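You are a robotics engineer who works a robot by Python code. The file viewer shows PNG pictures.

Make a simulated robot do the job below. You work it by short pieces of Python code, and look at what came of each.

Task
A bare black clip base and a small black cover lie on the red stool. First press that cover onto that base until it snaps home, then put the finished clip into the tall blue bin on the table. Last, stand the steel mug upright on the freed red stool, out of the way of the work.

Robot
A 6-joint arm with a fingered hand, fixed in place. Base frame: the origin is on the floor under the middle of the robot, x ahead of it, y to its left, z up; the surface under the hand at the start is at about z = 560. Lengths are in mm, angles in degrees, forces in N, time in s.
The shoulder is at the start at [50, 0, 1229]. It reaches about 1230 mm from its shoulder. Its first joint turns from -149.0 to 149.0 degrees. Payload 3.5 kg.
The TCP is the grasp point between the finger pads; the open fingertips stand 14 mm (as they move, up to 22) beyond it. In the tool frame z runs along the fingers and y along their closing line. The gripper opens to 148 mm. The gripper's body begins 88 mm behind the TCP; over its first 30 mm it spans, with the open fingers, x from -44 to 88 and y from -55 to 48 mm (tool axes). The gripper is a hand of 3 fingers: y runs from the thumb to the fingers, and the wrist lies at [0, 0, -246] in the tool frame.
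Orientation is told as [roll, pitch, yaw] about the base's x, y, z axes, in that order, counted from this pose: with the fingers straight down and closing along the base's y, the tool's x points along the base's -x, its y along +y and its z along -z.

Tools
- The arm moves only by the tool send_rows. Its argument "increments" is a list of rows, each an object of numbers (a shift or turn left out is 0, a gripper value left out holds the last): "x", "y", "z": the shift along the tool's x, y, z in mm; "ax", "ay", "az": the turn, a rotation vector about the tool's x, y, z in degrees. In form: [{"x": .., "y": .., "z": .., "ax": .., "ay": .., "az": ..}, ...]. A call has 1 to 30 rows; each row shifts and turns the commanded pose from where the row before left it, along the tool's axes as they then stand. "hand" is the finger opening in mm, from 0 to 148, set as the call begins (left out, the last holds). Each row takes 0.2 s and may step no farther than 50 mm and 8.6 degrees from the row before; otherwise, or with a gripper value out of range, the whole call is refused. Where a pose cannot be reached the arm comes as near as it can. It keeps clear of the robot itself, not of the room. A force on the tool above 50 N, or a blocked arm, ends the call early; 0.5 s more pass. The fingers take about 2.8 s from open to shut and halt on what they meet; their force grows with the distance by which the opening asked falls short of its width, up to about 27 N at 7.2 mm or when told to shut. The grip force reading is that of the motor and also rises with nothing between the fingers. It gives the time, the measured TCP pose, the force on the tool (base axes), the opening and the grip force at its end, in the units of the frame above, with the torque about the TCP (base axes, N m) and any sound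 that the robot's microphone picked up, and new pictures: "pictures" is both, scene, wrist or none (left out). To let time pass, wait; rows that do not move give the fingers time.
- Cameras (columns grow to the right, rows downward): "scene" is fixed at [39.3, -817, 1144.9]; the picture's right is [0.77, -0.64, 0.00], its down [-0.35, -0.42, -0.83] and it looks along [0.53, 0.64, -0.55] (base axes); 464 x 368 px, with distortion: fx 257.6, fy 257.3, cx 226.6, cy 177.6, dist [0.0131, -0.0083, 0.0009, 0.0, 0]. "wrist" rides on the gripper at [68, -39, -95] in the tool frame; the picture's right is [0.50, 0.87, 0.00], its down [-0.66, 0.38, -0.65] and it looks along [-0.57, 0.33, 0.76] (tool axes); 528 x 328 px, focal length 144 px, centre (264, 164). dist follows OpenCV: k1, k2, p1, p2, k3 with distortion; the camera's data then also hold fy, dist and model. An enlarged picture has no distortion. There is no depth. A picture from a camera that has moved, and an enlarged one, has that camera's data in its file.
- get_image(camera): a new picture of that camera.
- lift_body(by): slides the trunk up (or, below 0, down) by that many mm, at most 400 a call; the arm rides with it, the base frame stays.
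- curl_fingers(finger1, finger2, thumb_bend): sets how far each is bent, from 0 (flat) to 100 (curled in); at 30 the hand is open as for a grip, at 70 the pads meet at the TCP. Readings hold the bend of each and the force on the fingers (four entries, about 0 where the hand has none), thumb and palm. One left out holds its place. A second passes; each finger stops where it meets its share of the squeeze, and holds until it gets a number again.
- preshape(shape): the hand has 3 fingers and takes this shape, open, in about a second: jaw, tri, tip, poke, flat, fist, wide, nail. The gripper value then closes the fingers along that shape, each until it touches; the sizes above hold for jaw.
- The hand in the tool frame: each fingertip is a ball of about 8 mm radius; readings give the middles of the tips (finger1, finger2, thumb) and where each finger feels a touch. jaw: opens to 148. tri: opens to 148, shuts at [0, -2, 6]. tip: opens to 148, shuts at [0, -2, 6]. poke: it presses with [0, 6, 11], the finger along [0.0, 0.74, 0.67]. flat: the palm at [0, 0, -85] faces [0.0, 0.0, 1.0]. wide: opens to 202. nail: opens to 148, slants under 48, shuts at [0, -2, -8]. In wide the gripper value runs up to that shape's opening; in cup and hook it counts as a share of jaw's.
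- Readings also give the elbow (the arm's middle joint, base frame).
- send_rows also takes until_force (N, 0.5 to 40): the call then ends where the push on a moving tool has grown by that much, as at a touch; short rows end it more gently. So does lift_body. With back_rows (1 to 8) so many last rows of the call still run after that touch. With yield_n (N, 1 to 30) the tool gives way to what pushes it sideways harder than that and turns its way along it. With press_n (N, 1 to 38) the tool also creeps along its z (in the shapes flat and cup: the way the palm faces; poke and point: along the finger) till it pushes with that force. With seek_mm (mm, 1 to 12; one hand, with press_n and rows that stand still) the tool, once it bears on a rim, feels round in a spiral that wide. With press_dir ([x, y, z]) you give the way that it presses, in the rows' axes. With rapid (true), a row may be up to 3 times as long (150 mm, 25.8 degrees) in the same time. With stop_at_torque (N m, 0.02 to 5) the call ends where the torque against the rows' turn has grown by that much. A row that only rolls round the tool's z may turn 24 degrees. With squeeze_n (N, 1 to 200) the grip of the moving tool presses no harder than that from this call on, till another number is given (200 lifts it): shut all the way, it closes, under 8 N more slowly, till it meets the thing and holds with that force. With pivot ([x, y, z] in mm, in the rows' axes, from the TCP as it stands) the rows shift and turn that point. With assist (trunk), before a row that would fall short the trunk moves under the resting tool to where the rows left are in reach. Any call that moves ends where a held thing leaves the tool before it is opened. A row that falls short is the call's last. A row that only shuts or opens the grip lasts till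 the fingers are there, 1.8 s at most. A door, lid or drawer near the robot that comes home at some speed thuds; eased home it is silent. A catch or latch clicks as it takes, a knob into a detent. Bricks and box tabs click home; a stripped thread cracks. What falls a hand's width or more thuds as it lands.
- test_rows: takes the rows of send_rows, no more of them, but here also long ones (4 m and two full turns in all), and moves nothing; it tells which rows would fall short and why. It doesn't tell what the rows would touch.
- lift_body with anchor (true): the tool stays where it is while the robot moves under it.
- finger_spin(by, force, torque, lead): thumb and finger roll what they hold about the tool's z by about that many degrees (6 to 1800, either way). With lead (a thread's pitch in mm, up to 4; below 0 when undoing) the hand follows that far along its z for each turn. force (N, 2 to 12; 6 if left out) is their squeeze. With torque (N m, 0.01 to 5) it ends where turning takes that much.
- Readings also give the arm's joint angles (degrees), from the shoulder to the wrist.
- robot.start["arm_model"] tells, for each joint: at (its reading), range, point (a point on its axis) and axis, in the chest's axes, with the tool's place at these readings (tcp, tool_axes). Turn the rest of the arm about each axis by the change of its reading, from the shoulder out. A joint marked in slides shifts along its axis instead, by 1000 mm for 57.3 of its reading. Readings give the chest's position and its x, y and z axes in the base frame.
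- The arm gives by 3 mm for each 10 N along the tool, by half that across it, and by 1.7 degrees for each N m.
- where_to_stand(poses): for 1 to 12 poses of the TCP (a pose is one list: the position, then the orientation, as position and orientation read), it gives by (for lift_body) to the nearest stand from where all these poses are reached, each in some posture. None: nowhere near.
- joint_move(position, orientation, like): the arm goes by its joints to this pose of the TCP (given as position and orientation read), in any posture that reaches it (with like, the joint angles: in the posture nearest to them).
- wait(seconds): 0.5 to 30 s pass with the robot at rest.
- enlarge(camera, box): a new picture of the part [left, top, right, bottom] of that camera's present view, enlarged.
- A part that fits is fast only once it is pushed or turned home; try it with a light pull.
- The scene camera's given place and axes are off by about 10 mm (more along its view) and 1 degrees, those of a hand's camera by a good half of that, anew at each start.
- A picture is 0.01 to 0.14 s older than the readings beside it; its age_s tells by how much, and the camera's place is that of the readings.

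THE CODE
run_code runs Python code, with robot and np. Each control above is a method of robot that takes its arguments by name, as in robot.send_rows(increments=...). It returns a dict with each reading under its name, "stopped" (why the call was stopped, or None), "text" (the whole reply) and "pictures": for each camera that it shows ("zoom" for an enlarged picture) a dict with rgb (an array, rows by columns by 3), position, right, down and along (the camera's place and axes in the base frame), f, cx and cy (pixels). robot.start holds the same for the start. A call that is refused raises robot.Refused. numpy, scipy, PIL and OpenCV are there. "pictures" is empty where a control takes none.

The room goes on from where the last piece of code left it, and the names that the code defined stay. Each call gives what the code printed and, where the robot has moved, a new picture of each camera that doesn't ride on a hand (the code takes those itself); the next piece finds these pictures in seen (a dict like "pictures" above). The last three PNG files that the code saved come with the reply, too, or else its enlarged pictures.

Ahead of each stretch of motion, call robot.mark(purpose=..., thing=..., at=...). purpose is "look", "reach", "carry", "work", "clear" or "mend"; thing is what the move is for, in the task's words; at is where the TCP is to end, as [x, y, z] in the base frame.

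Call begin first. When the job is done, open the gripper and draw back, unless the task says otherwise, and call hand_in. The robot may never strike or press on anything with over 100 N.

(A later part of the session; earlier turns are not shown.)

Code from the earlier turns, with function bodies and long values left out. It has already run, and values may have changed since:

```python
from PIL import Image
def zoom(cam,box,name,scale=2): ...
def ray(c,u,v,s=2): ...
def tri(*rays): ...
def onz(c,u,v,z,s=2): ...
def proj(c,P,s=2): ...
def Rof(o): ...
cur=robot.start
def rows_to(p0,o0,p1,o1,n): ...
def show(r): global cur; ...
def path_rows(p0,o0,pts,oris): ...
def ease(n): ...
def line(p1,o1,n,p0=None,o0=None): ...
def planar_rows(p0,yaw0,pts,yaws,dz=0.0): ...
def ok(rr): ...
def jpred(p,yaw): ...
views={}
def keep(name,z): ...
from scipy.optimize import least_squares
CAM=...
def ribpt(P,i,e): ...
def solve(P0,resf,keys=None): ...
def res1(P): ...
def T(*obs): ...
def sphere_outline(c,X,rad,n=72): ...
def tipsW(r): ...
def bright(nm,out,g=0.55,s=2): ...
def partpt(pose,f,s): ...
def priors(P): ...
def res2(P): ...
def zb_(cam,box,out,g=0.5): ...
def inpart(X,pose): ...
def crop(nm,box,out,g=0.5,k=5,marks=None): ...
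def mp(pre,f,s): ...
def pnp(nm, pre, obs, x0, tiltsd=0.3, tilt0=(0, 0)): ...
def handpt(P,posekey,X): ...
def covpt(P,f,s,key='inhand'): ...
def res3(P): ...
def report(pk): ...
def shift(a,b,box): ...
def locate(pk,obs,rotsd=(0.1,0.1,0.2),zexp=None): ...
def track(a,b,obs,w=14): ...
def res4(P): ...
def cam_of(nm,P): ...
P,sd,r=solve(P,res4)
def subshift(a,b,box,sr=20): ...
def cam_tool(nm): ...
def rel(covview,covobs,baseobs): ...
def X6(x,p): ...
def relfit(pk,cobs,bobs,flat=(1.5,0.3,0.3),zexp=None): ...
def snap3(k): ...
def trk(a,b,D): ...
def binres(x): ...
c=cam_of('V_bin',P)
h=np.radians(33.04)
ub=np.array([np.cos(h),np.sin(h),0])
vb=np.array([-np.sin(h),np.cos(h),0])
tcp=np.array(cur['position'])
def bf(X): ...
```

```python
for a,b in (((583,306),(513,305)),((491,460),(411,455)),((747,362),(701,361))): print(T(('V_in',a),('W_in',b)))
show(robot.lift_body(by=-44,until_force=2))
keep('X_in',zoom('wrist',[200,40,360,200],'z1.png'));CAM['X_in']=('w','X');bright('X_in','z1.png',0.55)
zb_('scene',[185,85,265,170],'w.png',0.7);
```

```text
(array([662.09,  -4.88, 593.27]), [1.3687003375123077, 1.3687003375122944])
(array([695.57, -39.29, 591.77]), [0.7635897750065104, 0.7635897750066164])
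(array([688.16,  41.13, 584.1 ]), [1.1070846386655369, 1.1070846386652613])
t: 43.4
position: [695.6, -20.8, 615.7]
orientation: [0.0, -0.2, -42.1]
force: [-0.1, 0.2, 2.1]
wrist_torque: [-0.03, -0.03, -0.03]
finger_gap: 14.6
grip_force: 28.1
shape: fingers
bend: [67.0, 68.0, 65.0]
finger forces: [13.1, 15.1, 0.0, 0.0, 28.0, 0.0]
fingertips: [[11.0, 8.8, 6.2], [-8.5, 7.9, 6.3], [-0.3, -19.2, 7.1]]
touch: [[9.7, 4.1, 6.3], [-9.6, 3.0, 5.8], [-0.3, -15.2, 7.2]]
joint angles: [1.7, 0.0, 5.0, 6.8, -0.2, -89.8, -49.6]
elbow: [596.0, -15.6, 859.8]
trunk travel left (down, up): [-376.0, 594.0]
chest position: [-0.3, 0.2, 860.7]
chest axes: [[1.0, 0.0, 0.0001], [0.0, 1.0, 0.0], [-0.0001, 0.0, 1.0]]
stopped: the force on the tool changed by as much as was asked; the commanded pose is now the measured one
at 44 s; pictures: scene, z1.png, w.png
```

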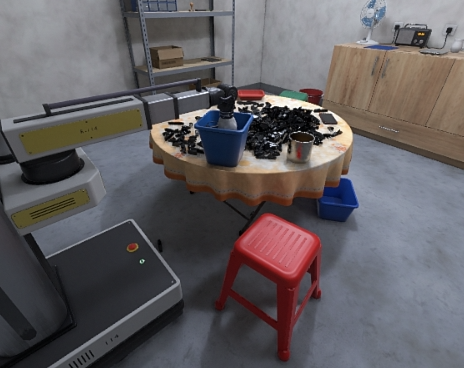

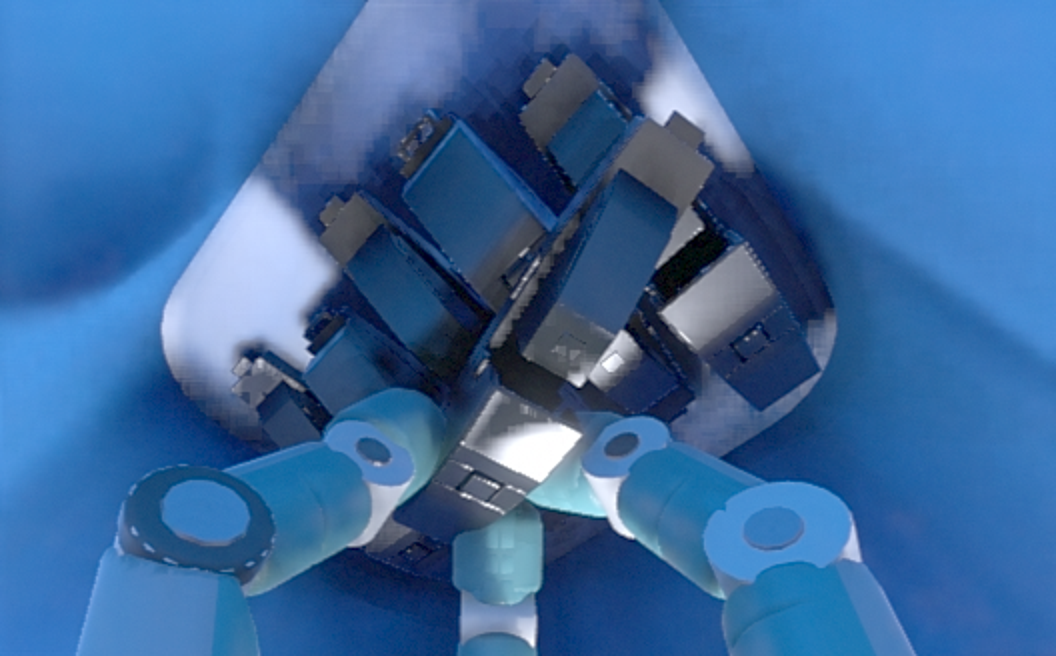

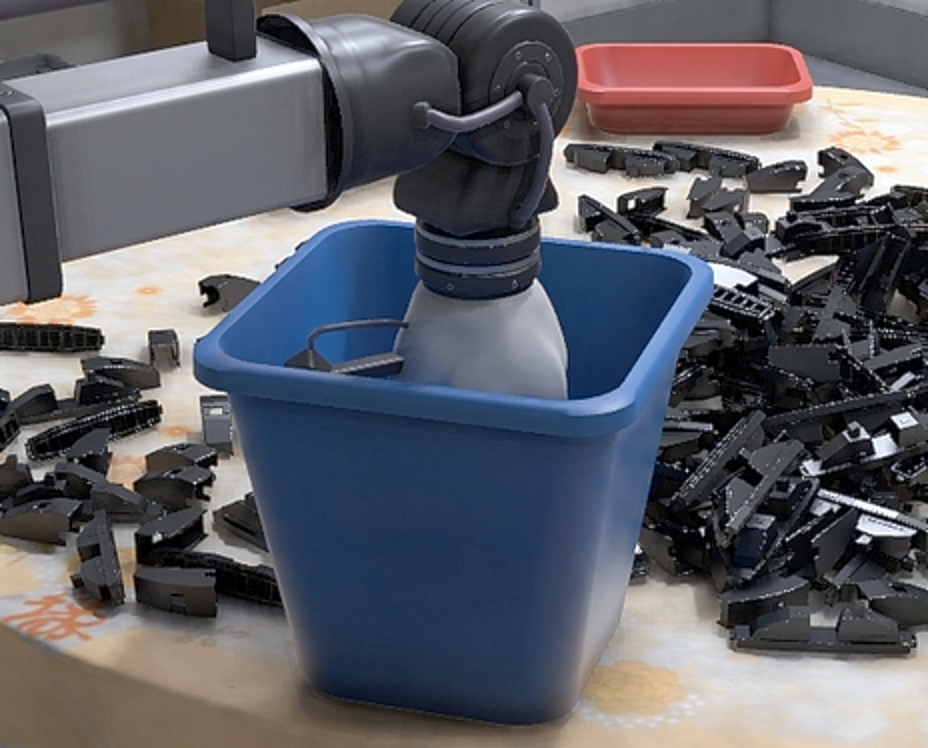

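```python
robot.mark(purpose='clear',thing='finished clip',at=[696,-20,790])
show(robot.curl_fingers(finger1=59,finger2=59,thumb_bend=55))
keep('Y_in',zoom('wrist',[200,40,360,200],'z2.png'));CAM['Y_in']=('w','Y');bright('Y_in','z2.png',0.55)
show(robot.lift_body(by=175))
keep('Z_in',zoom('wrist',[215,20,320,135],'z1.png'));CAM['Z_in']=('w','Z');bright('Z_in','z1.png',0.55)
keep('Z_mug',zoom('wrist',[175,165,255,235],'w.png'));CAM['Z_mug']=('w','Z');bright('Z_mug','w.png',0.7)
```

```text
t: 44.8
position: [695.7, -20.8, 615.6]
orientation: [0.0, -0.2, -42.1]
force: [-0.5, 0.7, -0.2]
mean force: [0.0, 0.13, 0.64]
wrist_torque: [-0.01, 0.0, -0.02]
finger_gap: 41.2
grip_force: 0.1
shape: fingers
bend: [59.0, 59.0, 55.0]
finger forces: [0.1, 0.1, 0.0, 0.0, 0.1, 0.0]
fingertips: [[23.9, 15.0, 5.5], [-24.7, 14.6, 5.4], [-0.3, -36.3, 6.1]]
joint angles: [1.7, 0.0, 5.0, 6.8, -0.1, -89.9, -49.7]
elbow: [595.0, -13.8, 861.6]
trunk travel left (down, up): [-376.0, 594.0]
chest position: [-0.2, 0.2, 860.7]
chest axes: [[1.0, 0.0, 0.0], [0.0, 1.0, 0.0], [0.0, 0.0, 1.0]]
t: 47.1
position: [695.7, -19.9, 790.7]
orientation: [0.0, -0.2, -42.1]
force: [0.0, -0.2, -0.3]
wrist_torque: [0.03, 0.04, -0.01]
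finger_gap: 40.6
grip_force: 0.0
shape: fingers
bend: [59.0, 59.0, 55.0]
finger forces: [0.0, 0.1, 0.0, 0.1, 0.0, 0.0]
fingertips: [[24.9, 13.8, 5.8], [-24.7, 14.6, 5.4], [-0.3, -36.3, 6.1]]
joint angles: [1.7, 0.0, 5.0, 6.8, -0.1, -89.9, -49.6]
elbow: [596.0, -15.0, 1038.4]
trunk travel left (down, up): [-551.0, 419.0]
chest position: [-0.5, -1.0, 1035.9]
chest axes: [[1.0, 0.0, -0.0001], [0.0, 1.0, -0.0001], [0.0001, 0.0001, 1.0]]
at 47 s; pictures: scene, z2.png, z1.png, w.png
```

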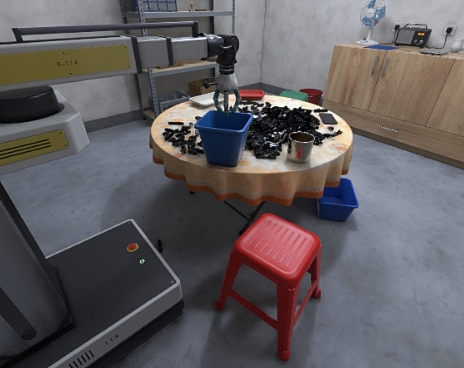

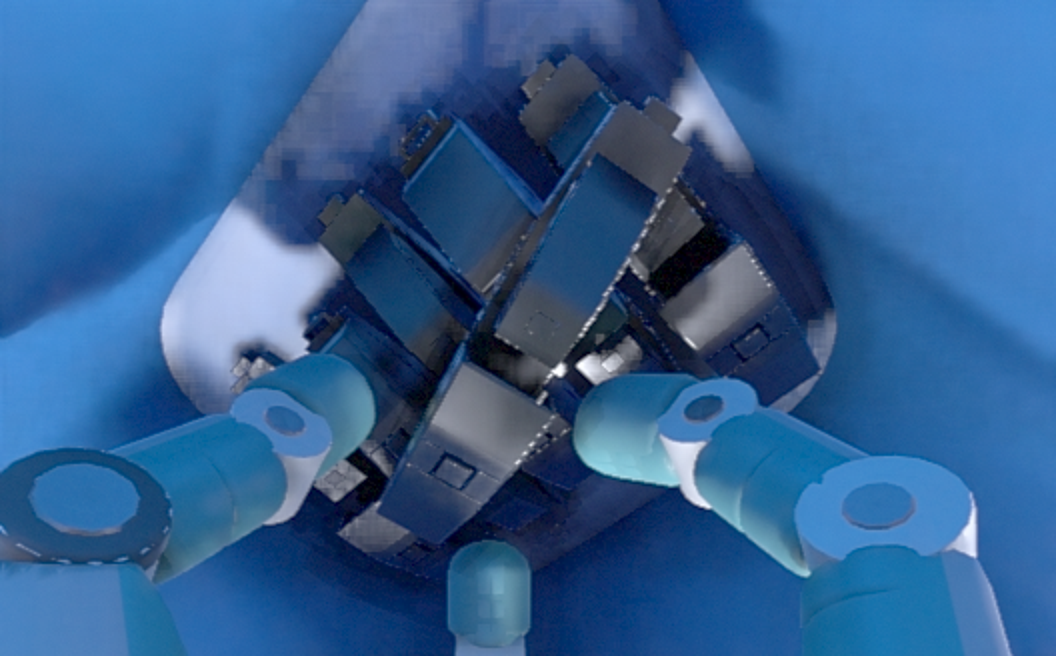

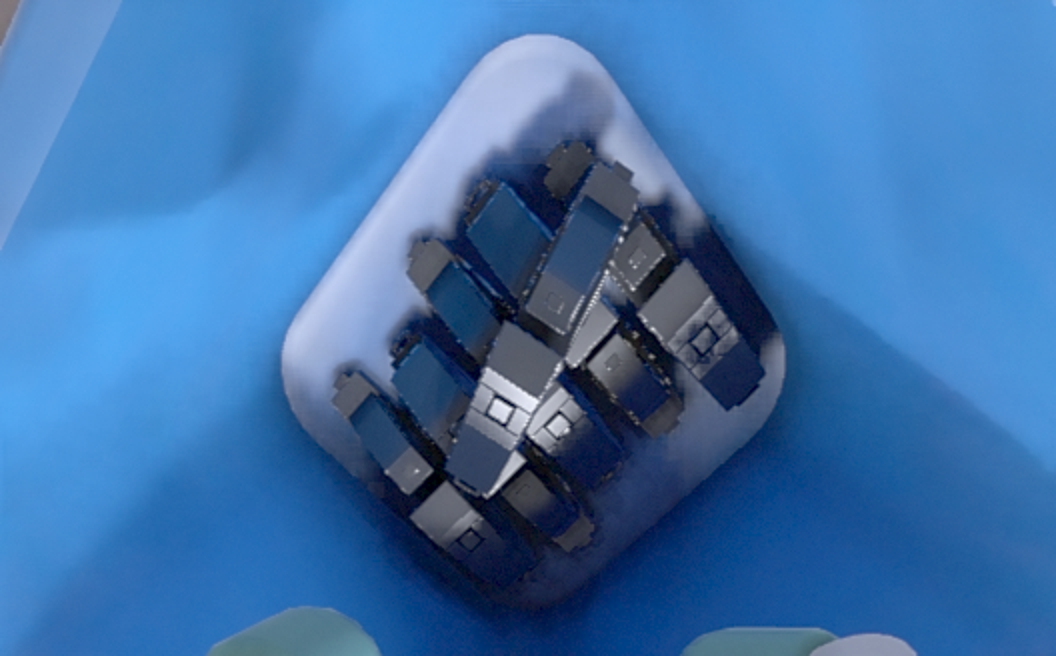

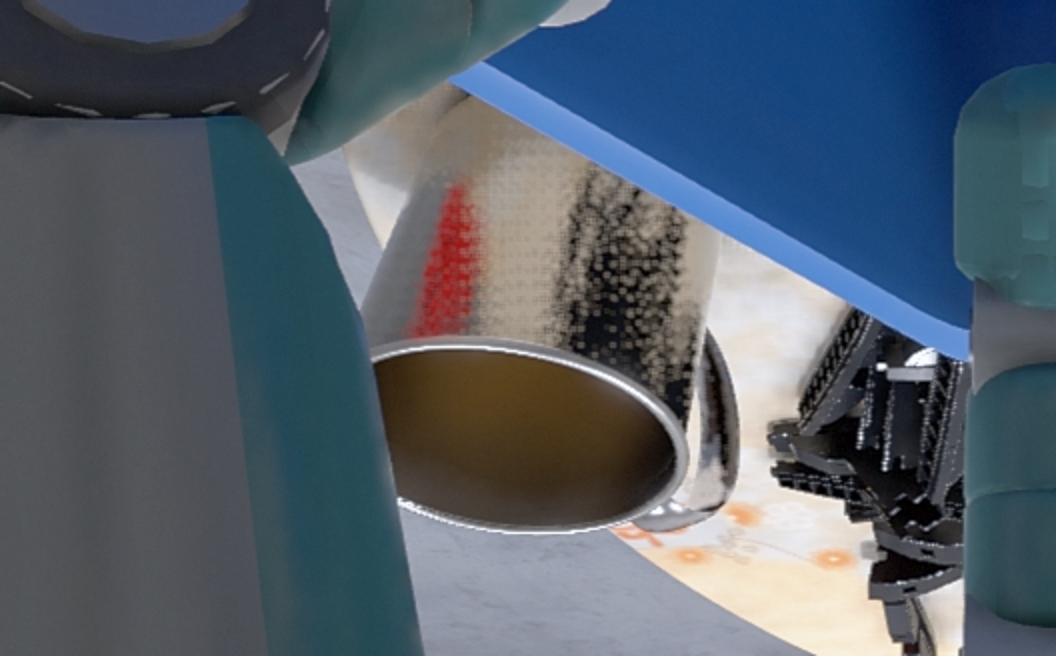

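```python
rim={'sc_mug':[(250,228),(300,176),(420,157),(560,175),(672,268),(640,315),(510,338),(380,325),(290,285)],
'A_mug':[(329,440),(370,372),(490,337),(600,365),(380,525),(510,558)],
'U_mug':[(345,390),(470,369),(600,395),(687,490),(620,560),(510,580),(380,558)],
'Z_mug':[(372,347),(470,337),(600,365),(690,462),(640,518),(555,534),(420,512)]}
def rres(x):
    return [np.hypot(*(onz(cam_of(n,P),*p,x[2])[:2]-x[:2]))-x[3] for n,pp in rim.items() for p in pp]
rm=least_squares(rres,[960,-230,660,55]);print(rm.x,np.round(rm.fun,1))
mug=rm.x
for zt in (555,560,565):
    print(zt,[np.hypot(*(onz(cam_of(n,P),*p,zt)[:2]-mug[:2])) for n,p in (('sc_mug',(410,679)),('A_mug',(505,128)),('U_mug',(530,80)))])
H,e=T(('A_mug',(420,562)),('Z_mug',(690,520)));print(H,e,np.degrees(np.arctan2(*(H-mug[:3])[1::-1])),np.hypot(*(H-mug[:3])[:2]))
for p in ((740,430),(708,328)):
    o,d=ray(cam_of('Z_mug',P),*p)
    ha=np.arctan2(*(H-mug[:3])[1::-1]);nrm=np.array([-np.sin(ha),np.cos(ha),0]);X=o+d*((mug[:3]-o)@nrm)/(d@nrm);print(X,np.hypot(*(X-mug[:3])[:2]))
zb_('scene',[280,122,324,168],'w.png',0.7);
```

```text
[ 952.55 -229.21  664.95   56.74] [ 0.8 -0.9 -1.3 -0.2 -3.2 -0.1  1.6  4.8  3.  -1.2 -1.3 -1.9 -3.  -0.2
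  0.5 -0.7  1.5  2.5  0.4 -0.6  0.6  0.7 -1.6 -2.9 -2.6 -0.7  2.   2.6
  1.3]
555 [np.float64(47.44109456995276), np.float64(47.91500731355555), np.float64(47.99468161604611)]
560 [np.float64(56.13077728151057), np.float64(52.09867429247238), np.float64(53.50092618671364)]
565 [np.float64(64.83573333218658), np.float64(56.28251458620182), np.float64(59.03337388542141)]
[1030.15 -200.87  653.39] [1.3316865776996365, 1.331686577699421] 20.06714466039398 82.61073244197875
[1047.9  -194.38  611.28] 101.51408770208278
[1023.85 -203.17  581.03] 75.90678823033157
at 47 s; pictures: w.png
```

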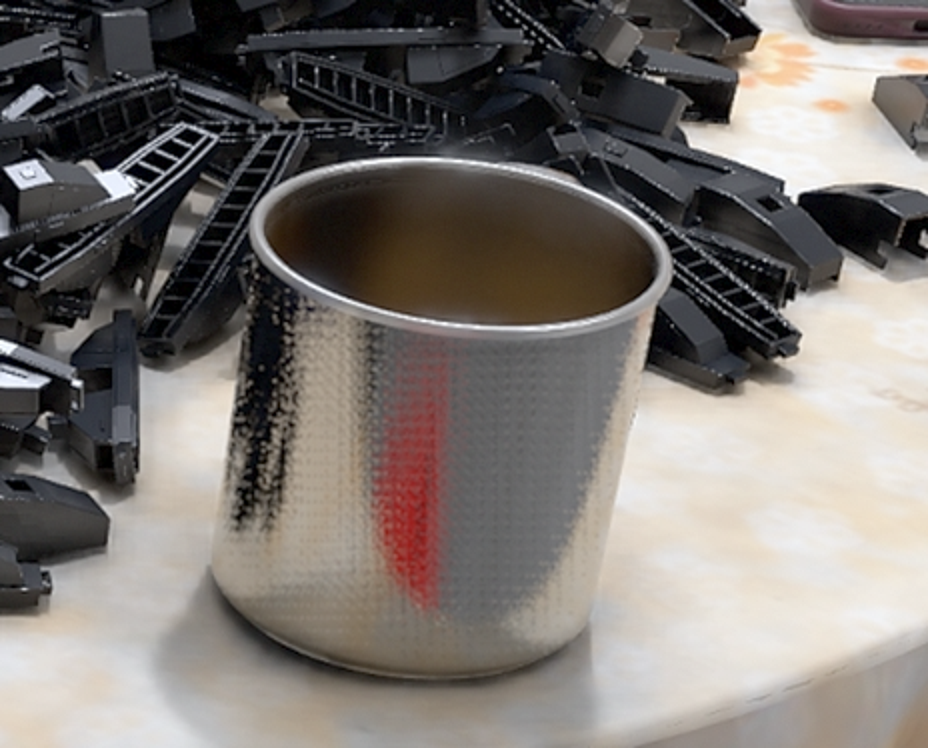

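```python
robot.mark(purpose='reach',thing='steel mug',at=[952.5,-229,645])
tgt=[952.5,-229,790.7]
best=None
for n in (9,10,11):
    pts,oris=line(tgt,[0,0,-70],n)
    good=[dz for dz in (0,0.5,1,1.5,2,2.5,3) if ok(planar_rows(cur['position'],cur['orientation'][2],pts,[o[2] for o in oris],dz))]
    print(n,good)
    if good and best is None: best=planar_rows(cur['position'],cur['orientation'][2],pts,[o[2] for o in oris],good[len(good)//2])
if best is None: best=planar_rows(cur['position'],cur['orientation'][2],pts,[o[2] for o in oris],1)[:3]
show(robot.send_rows(increments=best,hand=148))
if np.hypot(cur['position'][0]-tgt[0],cur['position'][1]-tgt[1])>8:
    show(robot.joint_move(position=tgt,orientation=[0,0,-70],like=jpred(tgt,-70)))
keep('a_mug',zoom('wrist',[195,45,345,175],'z1.png'));CAM['a_mug']=('w','a');bright('a_mug','z1.png',0.7)
views['asc']=(zb_('scene',[265,70,345,170],'w.png',0.7),None);CAM['asc']=('s',None)
```

```text
9 [0, 0.5, 1, 1.5, 2]
10 [0, 0.5, 1, 1.5, 2, 2.5]
11 [0, 0.5, 1, 1.5, 2, 2.5]
t: 48.4
position: [789.7, -97.0, 791.0]
orientation: [0.1, -0.3, -52.4]
force: [-0.3, -0.9, -1.1]
wrist_torque: [-0.01, 0.0, -0.03]
finger_gap: 107.3
grip_force: 0.0
shape: jaw
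bend: [40.0, 40.0, 42.0]
finger forces: [0.0, 0.1, 0.1, 0.0, 0.1, 0.0]
fingertips: [[55.6, 32.4, 5.9], [-54.6, 31.7, 6.6], [0.4, -63.9, 6.2]]
joint angles: [7.4, 0.0, 7.8, 9.6, -0.1, -89.8, -45.0]
elbow: [690.4, -84.3, 1037.3]
out of reach, approached as far as the arm can: row 4 (row 4: the arm can't take that pose from this posture; short by 22.0 mm and 2.0 degrees)
joints allow a turn about the tool's z of: [210.0, -120.0]
trunk travel left (down, up): [-551.0, 419.0]
chest position: [-0.6, -1.1, 1035.4]
chest axes: [[1.0, 0.0, 0.0], [0.0, 1.0, 0.0], [0.0, 0.0, 1.0]]
t: 50.0
position: [952.1, -230.2, 789.8]
orientation: [0.0, -0.2, -70.1]
force: [-1.0, -0.2, 0.6]
wrist_torque: [0.02, -0.02, 0.01]
finger_gap: 147.8
grip_force: 0.1
shape: jaw
bend: [30.0, 30.0, 30.0]
finger forces: [0.0, 0.1, 0.0, 0.0, 0.0, 0.1]
fingertips: [[70.9, 40.6, 5.5], [-71.3, 40.3, 5.5], [0.6, -82.7, 6.2]]
joint angles: [14.2, 0.0, 13.2, 14.9, -0.1, -89.9, -34.1]
elbow: [852.1, -203.0, 1034.6]
trunk travel left (down, up): [-551.0, 419.0]
chest position: [-0.6, -1.1, 1035.4]
chest axes: [[1.0, 0.0, 0.0], [0.0, 1.0, 0.0], [0.0, 0.0, 1.0]]
at 50 s; pictures: scene, z1.png, w.png
```

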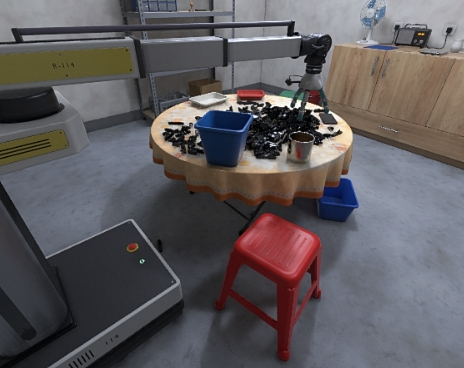

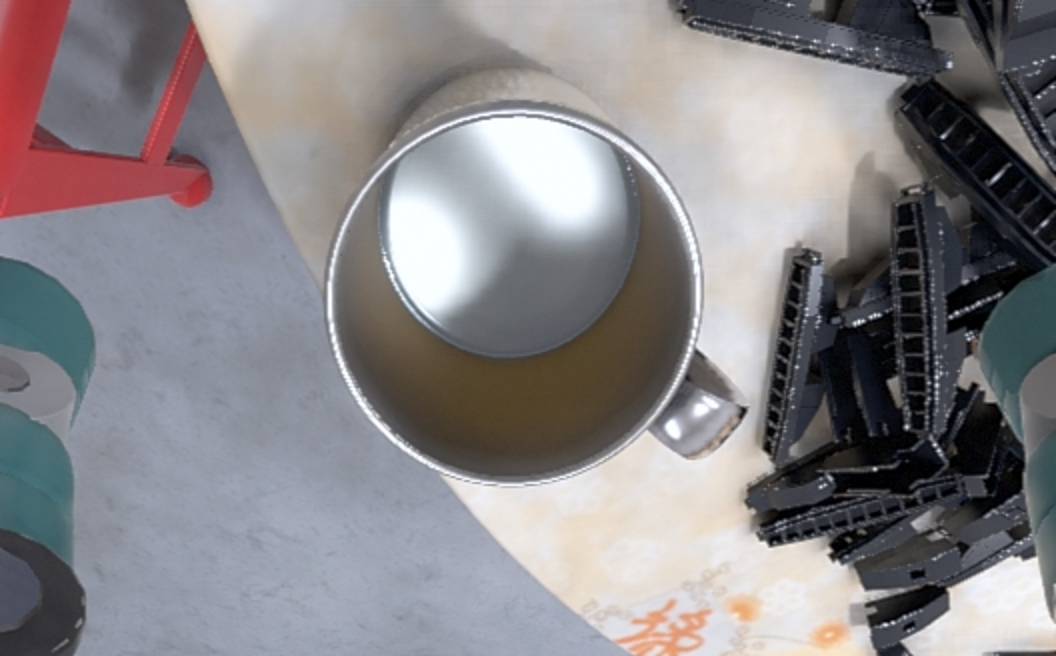

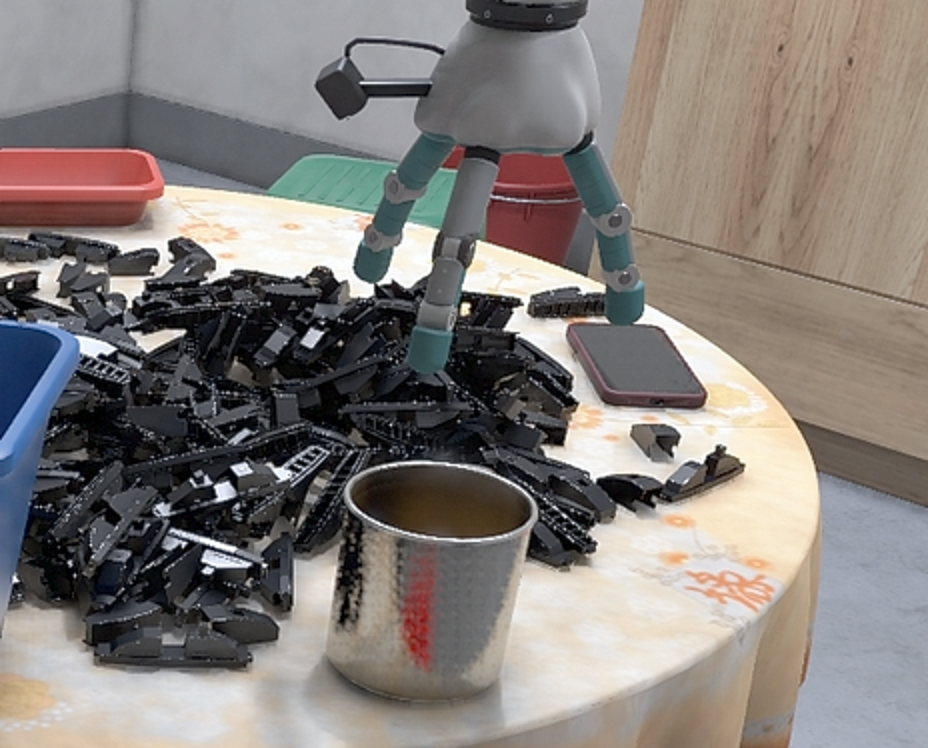

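```python
rim['a_mug']=[(325,290),(360,186),(440,114),(515,100),(620,133),(685,208),(704,290),(660,418),(600,468),(510,488),(420,462),(350,385)]
rm=least_squares(lambda x:np.array(rres(x))*np.array([0.4]*29+[1]*12),mug);print(rm.x,np.round(rm.fun,1));mug=rm.x
c=cam_of('a_mug',P)
inner=[(378,220),(400,298),(450,345),(505,359),(570,340),(625,285),(641,215),(630,160)]
ri=least_squares(lambda x:[np.hypot(*(onz(c,*p,x[0])[:2]-mug[:2]))-x[1] for p in inner],[570,50]);print('inner disc z,r',ri.x,ri.fun)
Hh=onz(c,720,432,650);print('handle',Hh,np.degrees(np.arctan2(*(Hh-mug[:3])[1::-1])))
ct=dict(cam_tool('a_mug'),f=143.6,cx=264.,cy=164.)
for nm,p in dict(d148=(324.5,236.5),m148=(304.5,332.5),d93=(408,272),m93=(308,322),d70=(424,278),m70=(326,323)).items():
    o,d=ray(ct,*p);print(nm,o+d*(11-o[0])/d[0])
print(Rof(cur['orientation']).T@(mug[:3]-np.array(cur['position'])))
```

```text
[ 955.45 -231.75  664.29   56.18] [ 2.   1.3  0.4 -0.2 -2.5 -1.1  0.4  2.5  2.4 -1.7 -1.4 -0.6 -0.1 -0.8
  0.7 -0.9  0.8  2.   1.9  1.2  0.9 -0.1  0.2  0.1  0.3  0.4  0.7  0.5
 -0.2  0.1 -0.6 -0.2 -1.  -1.7 -1.6 -1.3  0.2  1.3  1.2  0.6 -0.6]
inner disc z,r [568.27  51.65] [ 0.78  0.98  0.57 -0.05 -1.19  0.02 -0.38 -0.72]
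handle [1035.63 -204.    650.  ] 19.09162462311813
d148 [ 11.   -73.03 -19.48]
m148 [ 11.   -61.78 -50.2 ]
d93 [ 11.   -51.76 -19.11]
m93 [ 11.   -62.54 -47.54]
d70 [ 11.   -47.28 -18.67]
m70 [ 11.   -59.92 -46.3 ]
[ -2.16   2.62 125.52]
at 50 s; pictures: none, as the robot has not moved
```

```python
show(robot.lift_body(by=-142))
w=robot.get_image(camera='wrist')['pictures']['wrist']
Image.fromarray(w['rgb']).resize((1056,656),Image.LANCZOS).save('z1.png')
zb_('scene',[275,108,331,168],'w.png',0.7);
```

```text
t: 52.0
position: [952.0, -228.6, 647.3]
orientation: [0.0, -0.2, -70.0]
force: [0.1, 0.1, 0.9]
wrist_torque: [-0.01, 0.0, -0.02]
finger_gap: 147.8
grip_force: 0.0
shape: jaw
bend: [30.0, 30.0, 30.0]
finger forces: [0.0, 0.0, 0.0, 0.0, 0.0, 0.0]
fingertips: [[70.9, 40.6, 5.5], [-71.3, 40.3, 5.5], [0.6, -82.7, 6.2]]
joint angles: [14.2, 0.0, 13.2, 14.9, -0.2, -89.8, -34.2]
elbow: [855.1, -203.1, 892.3]
trunk travel left (down, up): [-409.0, 561.0]
chest position: [-0.4, 0.2, 893.8]
chest axes: [[1.0, 0.0, 0.0001], [0.0, 1.0, 0.0], [-0.0001, 0.0, 1.0]]
at 52 s; pictures: scene, z1.png, w.png
```

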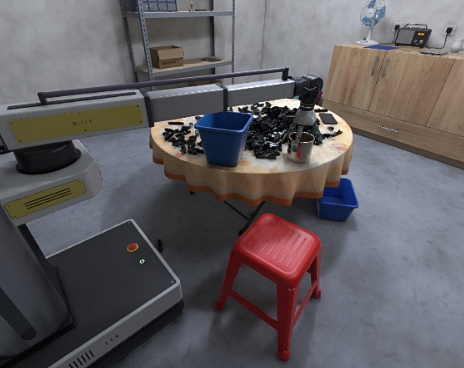

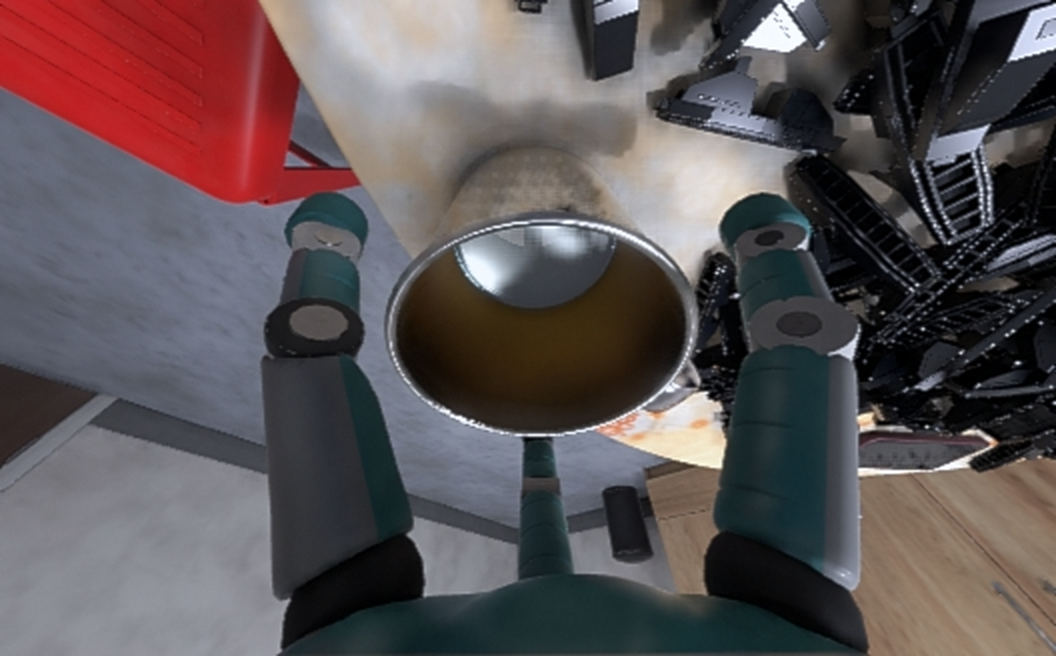

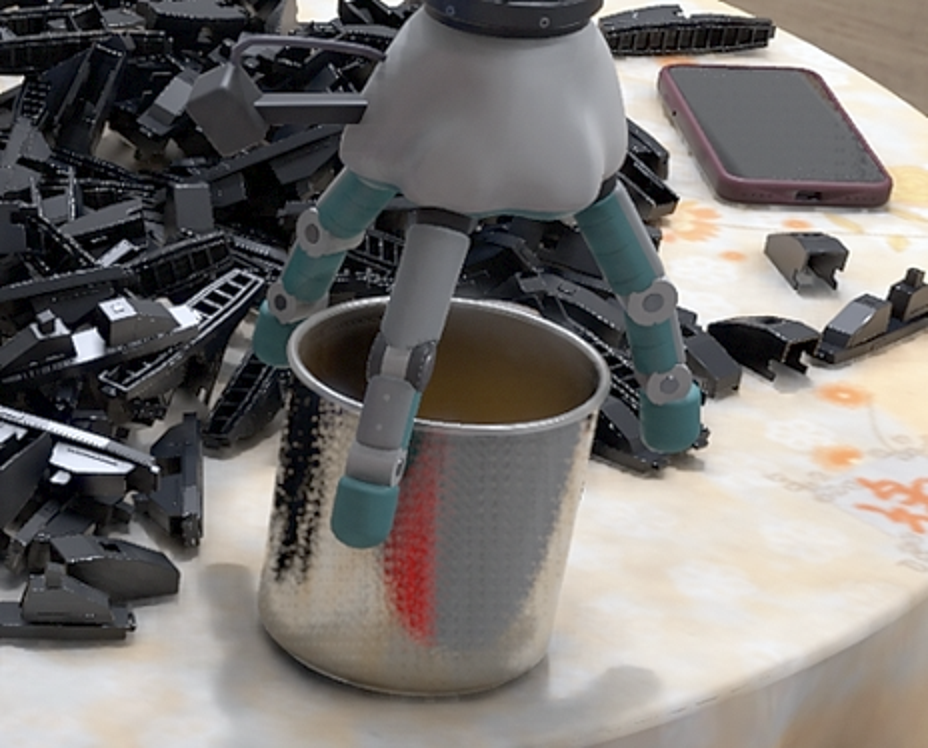

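```python
show(robot.send_rows(increments=[{}],hand=92))
w=robot.get_image(camera='wrist')['pictures']['wrist']
Image.fromarray(w['rgb']).resize((1056,656),Image.LANCZOS).save('z1.png')
zb_('scene',[275,108,331,168],'w.png',0.7);
```

```text
t: 53.9
position: [952.1, -228.6, 647.2]
orientation: [0.1, -0.2, -70.1]
force: [0.1, 0.8, -0.2]
mean force: [0.11, -0.06, 0.16]
wrist_torque: [-0.01, -0.06, 0.0]
finger_gap: 97.1
grip_force: 22.5
shape: jaw
bend: [44.0, 44.0, 43.0]
finger forces: [24.2, 24.5, 0.0, 0.1, 23.6, 0.0]
fingertips: [[47.4, 27.1, 5.4], [-48.6, 28.0, 6.2], [0.3, -59.9, 6.7]]
touch: [[44.3, 24.2, 5.9], [-45.9, 25.9, 5.4], [-1.2, -55.5, 4.7]]
joint angles: [14.2, 0.0, 13.2, 14.9, -0.1, -89.8, -34.2]
elbow: [855.1, -203.1, 892.3]
joints allow a turn about the tool's z of: [200.0, -130.0]
trunk travel left (down, up): [-409.0, 561.0]
chest position: [-0.3, 0.2, 893.9]
chest axes: [[1.0, 0.0, -0.0001], [0.0, 1.0, 0.0], [0.0001, 0.0, 1.0]]
at 54 s; pictures: scene, z1.png, w.png
```

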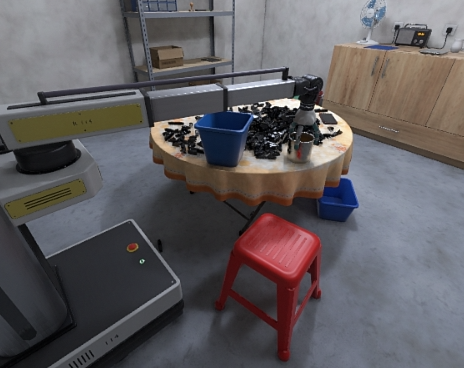

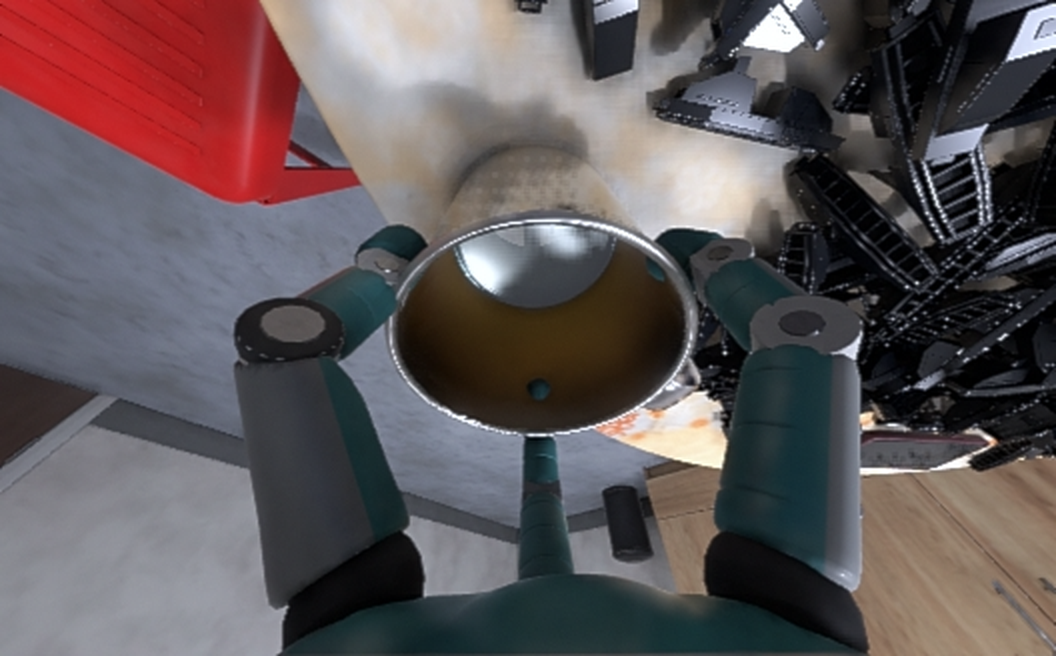

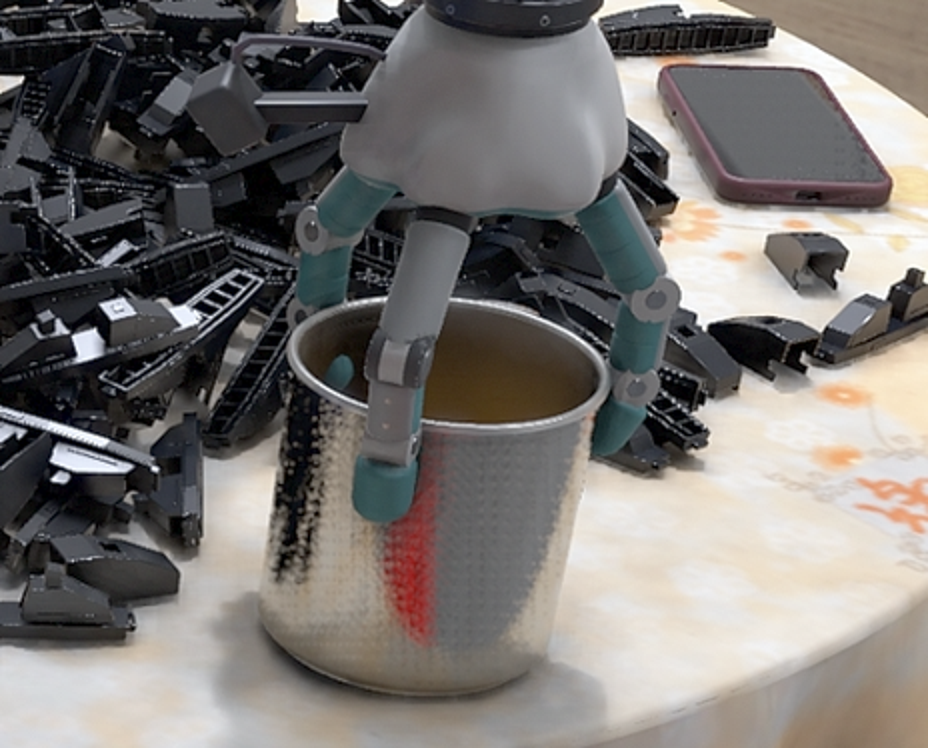

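```python
robot.mark(purpose='carry',thing='steel mug',at=[619,-417,488])
show(robot.lift_body(by=50))
w=robot.get_image(camera='wrist')['pictures']['wrist']
Image.fromarray(w['rgb']).resize((1056,656),Image.LANCZOS).save('z1.png')
zb_('scene',[275,104,335,168],'w.png',0.7);
```

```text
t: 54.9
position: [952.3, -228.5, 699.7]
orientation: [0.0, -0.2, -70.0]
force: [-0.6, 0.0, -2.2]
wrist_torque: [-0.01, -0.02, 0.01]
finger_gap: 97.3
grip_force: 19.4
shape: jaw
bend: [44.0, 44.0, 43.0]
finger forces: [18.0, 19.2, 0.1, 0.0, 17.3, 0.0]
fingertips: [[48.3, 28.3, 6.5], [-48.6, 28.0, 6.2], [0.3, -59.9, 6.7]]
touch: [[43.6, 24.6, 5.9], [-44.5, 26.1, 5.7], [0.1, -54.4, 5.2]]
joint angles: [14.2, 0.0, 13.2, 14.9, -0.2, -89.9, -34.2]
elbow: [855.7, -202.5, 946.7]
trunk travel left (down, up): [-459.0, 511.0]
chest position: [0.7, -0.7, 946.0]
chest axes: [[1.0, 0.0, -0.0001], [0.0, 1.0, 0.0], [0.0001, 0.0, 1.0]]
at 55 s; pictures: scene, z1.png, w.png
```

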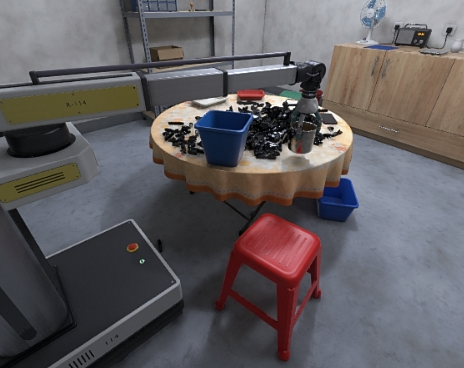

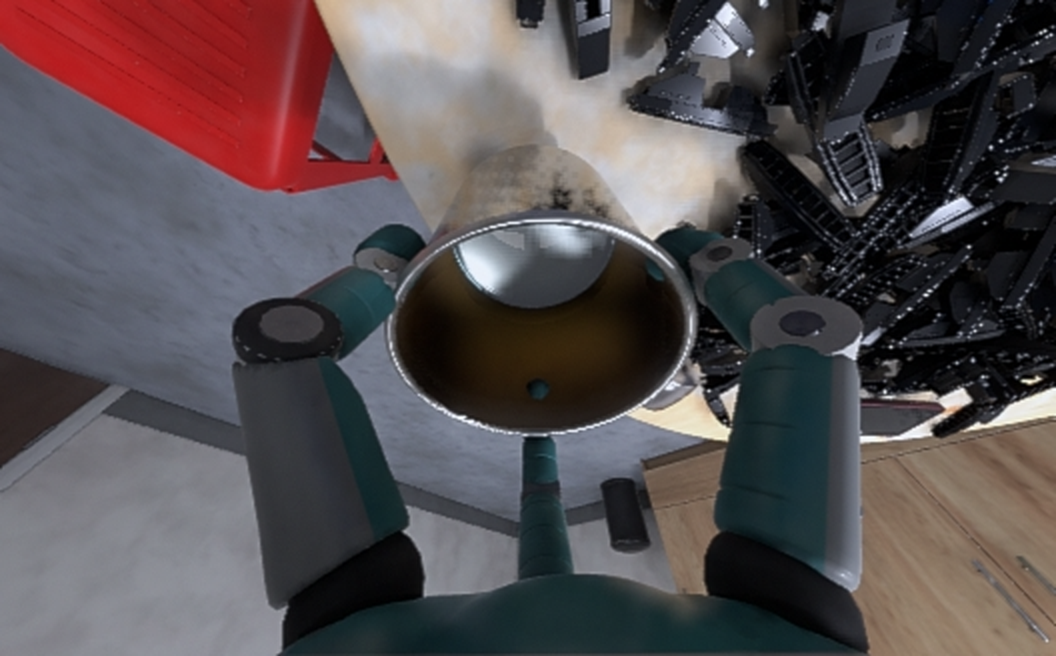

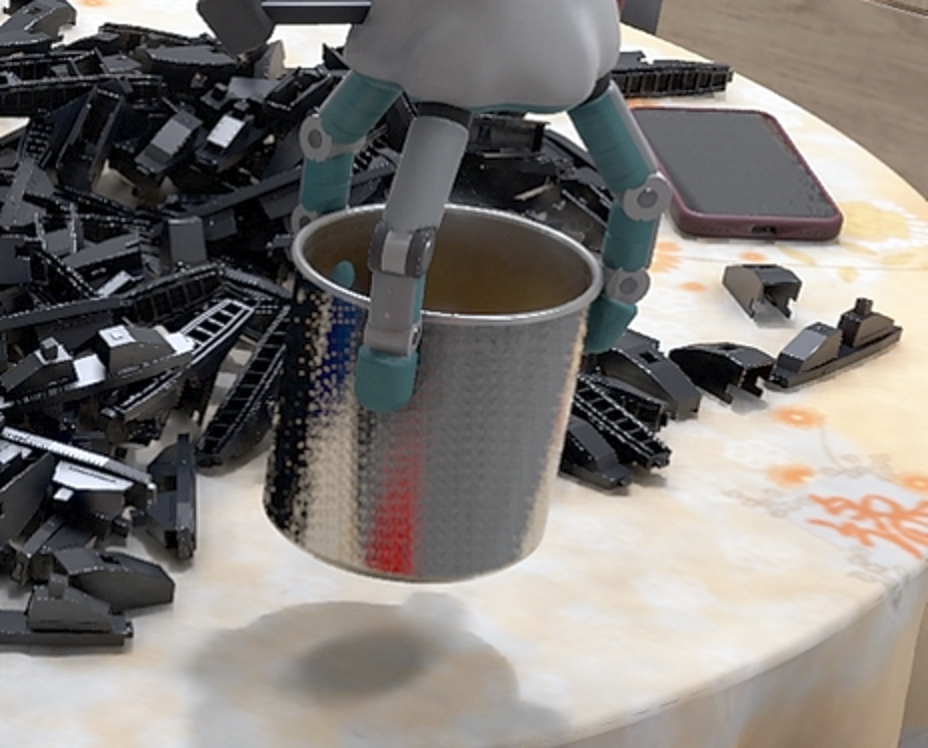

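```python
tgt=[620,-416,699.5]
show(robot.joint_move(position=tgt,orientation=[0,0,-80],like=jpred(tgt,-80)))
if np.hypot(cur['position'][0]-620,cur['position'][1]+416)<8 and cur['grip_force']>10:
    show(robot.lift_body(by=-190))
w=robot.get_image(camera='wrist')['pictures']['wrist']
Image.fromarray(w['rgb']).resize((1056,656),Image.LANCZOS).save('z1.png')
zb_('scene',[228,180,335,285],'w.png',0.7);
```

```text
t: 56.8
position: [619.1, -416.7, 698.7]
orientation: [0.1, 0.1, -79.9]
force: [-0.7, -0.2, -1.8]
wrist_torque: [0.02, 0.02, 0.02]
finger_gap: 97.3
grip_force: 19.3
shape: jaw
bend: [44.0, 44.0, 43.0]
finger forces: [17.3, 18.9, 0.0, 0.0, 16.9, 0.0]
fingertips: [[48.1, 27.0, 6.3], [-48.6, 28.0, 6.2], [0.3, -59.9, 6.7]]
touch: [[43.8, 24.8, 6.2], [-44.6, 25.8, 5.5], [-1.3, -55.1, 5.9]]
joint angles: [36.2, 0.0, 6.8, 8.4, 0.2, -89.9, -46.4]
elbow: [537.8, -357.4, 945.0]
trunk travel left (down, up): [-459.0, 511.0]
chest position: [0.7, -0.8, 945.6]
chest axes: [[1.0, 0.0001, -0.0001], [-0.0001, 1.0, 0.0001], [0.0001, -0.0001, 1.0]]
t: 59.5
position: [620.0, -416.1, 509.7]
orientation: [0.0, 0.0, -79.9]
force: [-0.1, -0.7, -2.5]
wrist_torque: [-0.01, -0.02, 0.04]
finger_gap: 97.4
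grip_force: 18.9
shape: jaw
bend: [44.0, 44.0, 43.0]
finger forces: [17.2, 19.6, 0.1, 0.0, 16.1, 0.0]
fingertips: [[48.5, 28.3, 6.4], [-48.6, 28.0, 6.2], [0.3, -59.9, 6.7]]
touch: [[43.3, 26.0, 6.0], [-45.3, 25.8, 6.3], [0.1, -55.3, 5.7]]
joint angles: [36.2, 0.0, 6.8, 8.4, 0.1, -89.9, -46.3]
elbow: [540.0, -357.2, 757.5]
trunk travel left (down, up): [-269.0, 701.0]
chest position: [0.9, -0.2, 754.7]
chest axes: [[1.0, 0.0, -0.0001], [0.0, 1.0, 0.0001], [0.0001, -0.0001, 1.0]]
at 60 s; pictures: scene, z1.png, w.png
```

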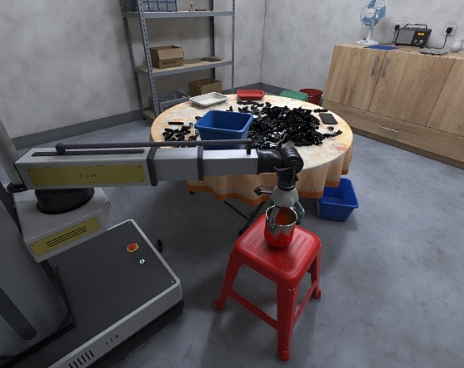

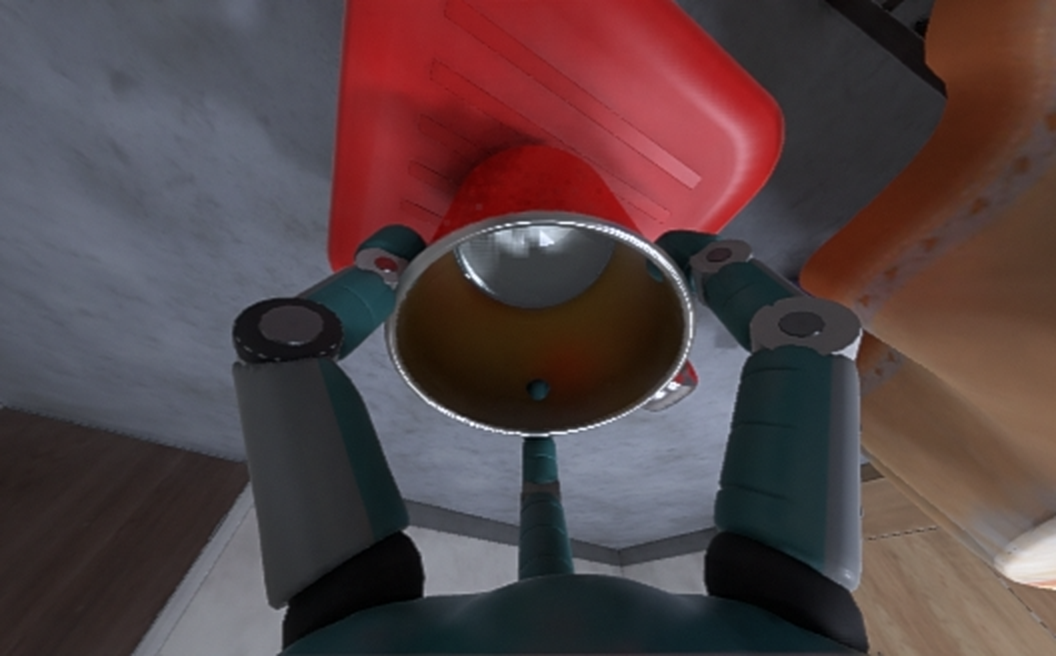

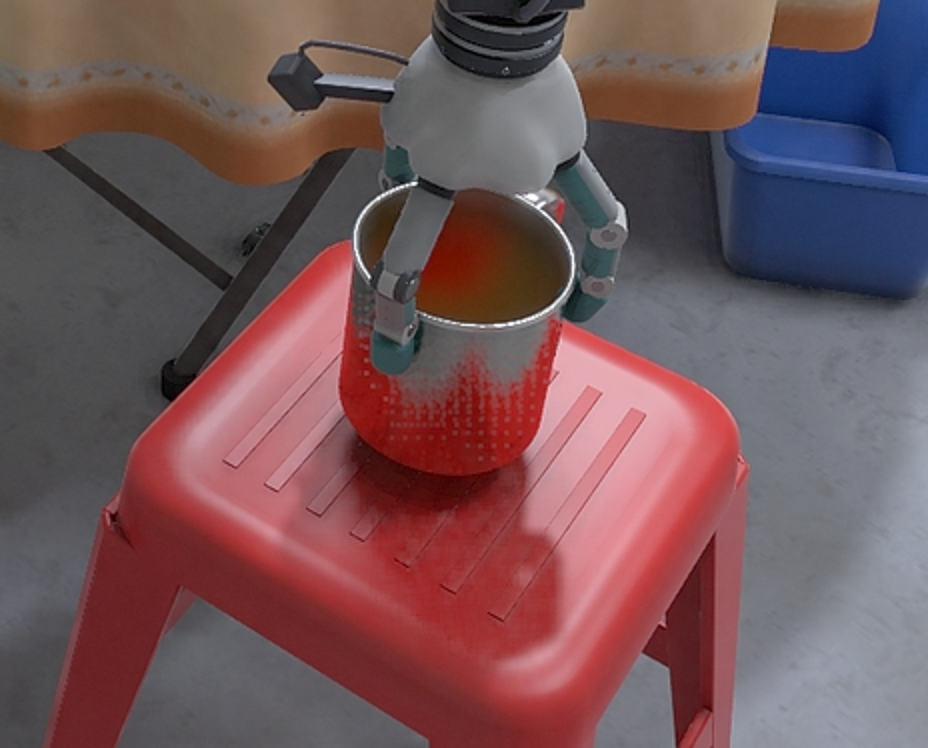

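```python
show(robot.lift_body(by=-32,until_force=3))
zb_('scene',[245,190,320,265],'w.png',0.7);
```

```text
t: 61.7
position: [619.3, -416.9, 487.8]
orientation: [0.1, 0.0, -79.9]
force: [-0.5, -0.1, -0.4]
wrist_torque: [0.01, -0.05, 0.03]
finger_gap: 96.9
grip_force: 19.9
shape: jaw
bend: [45.0, 44.0, 43.0]
finger forces: [18.1, 18.3, 0.0, 0.0, 17.3, 0.0]
fingertips: [[47.7, 26.8, 6.0], [-49.5, 29.5, 5.9], [0.3, -59.9, 6.7]]
touch: [[44.1, 25.6, 5.8], [-45.1, 26.9, 6.1], [-1.3, -54.4, 4.9]]
joint angles: [36.2, 0.0, 6.8, 8.4, 0.1, -89.9, -46.4]
elbow: [538.1, -355.3, 734.9]
trunk travel left (down, up): [-248.0, 722.0]
chest position: [-1.4, 0.3, 734.7]
chest axes: [[1.0, 0.0, 0.0], [0.0, 1.0, 0.0001], [0.0, -0.0001, 1.0]]
stopped: the force on the tool changed by as much as was asked; the commanded pose is now the measured one
at 62 s; pictures: scene, w.png
```

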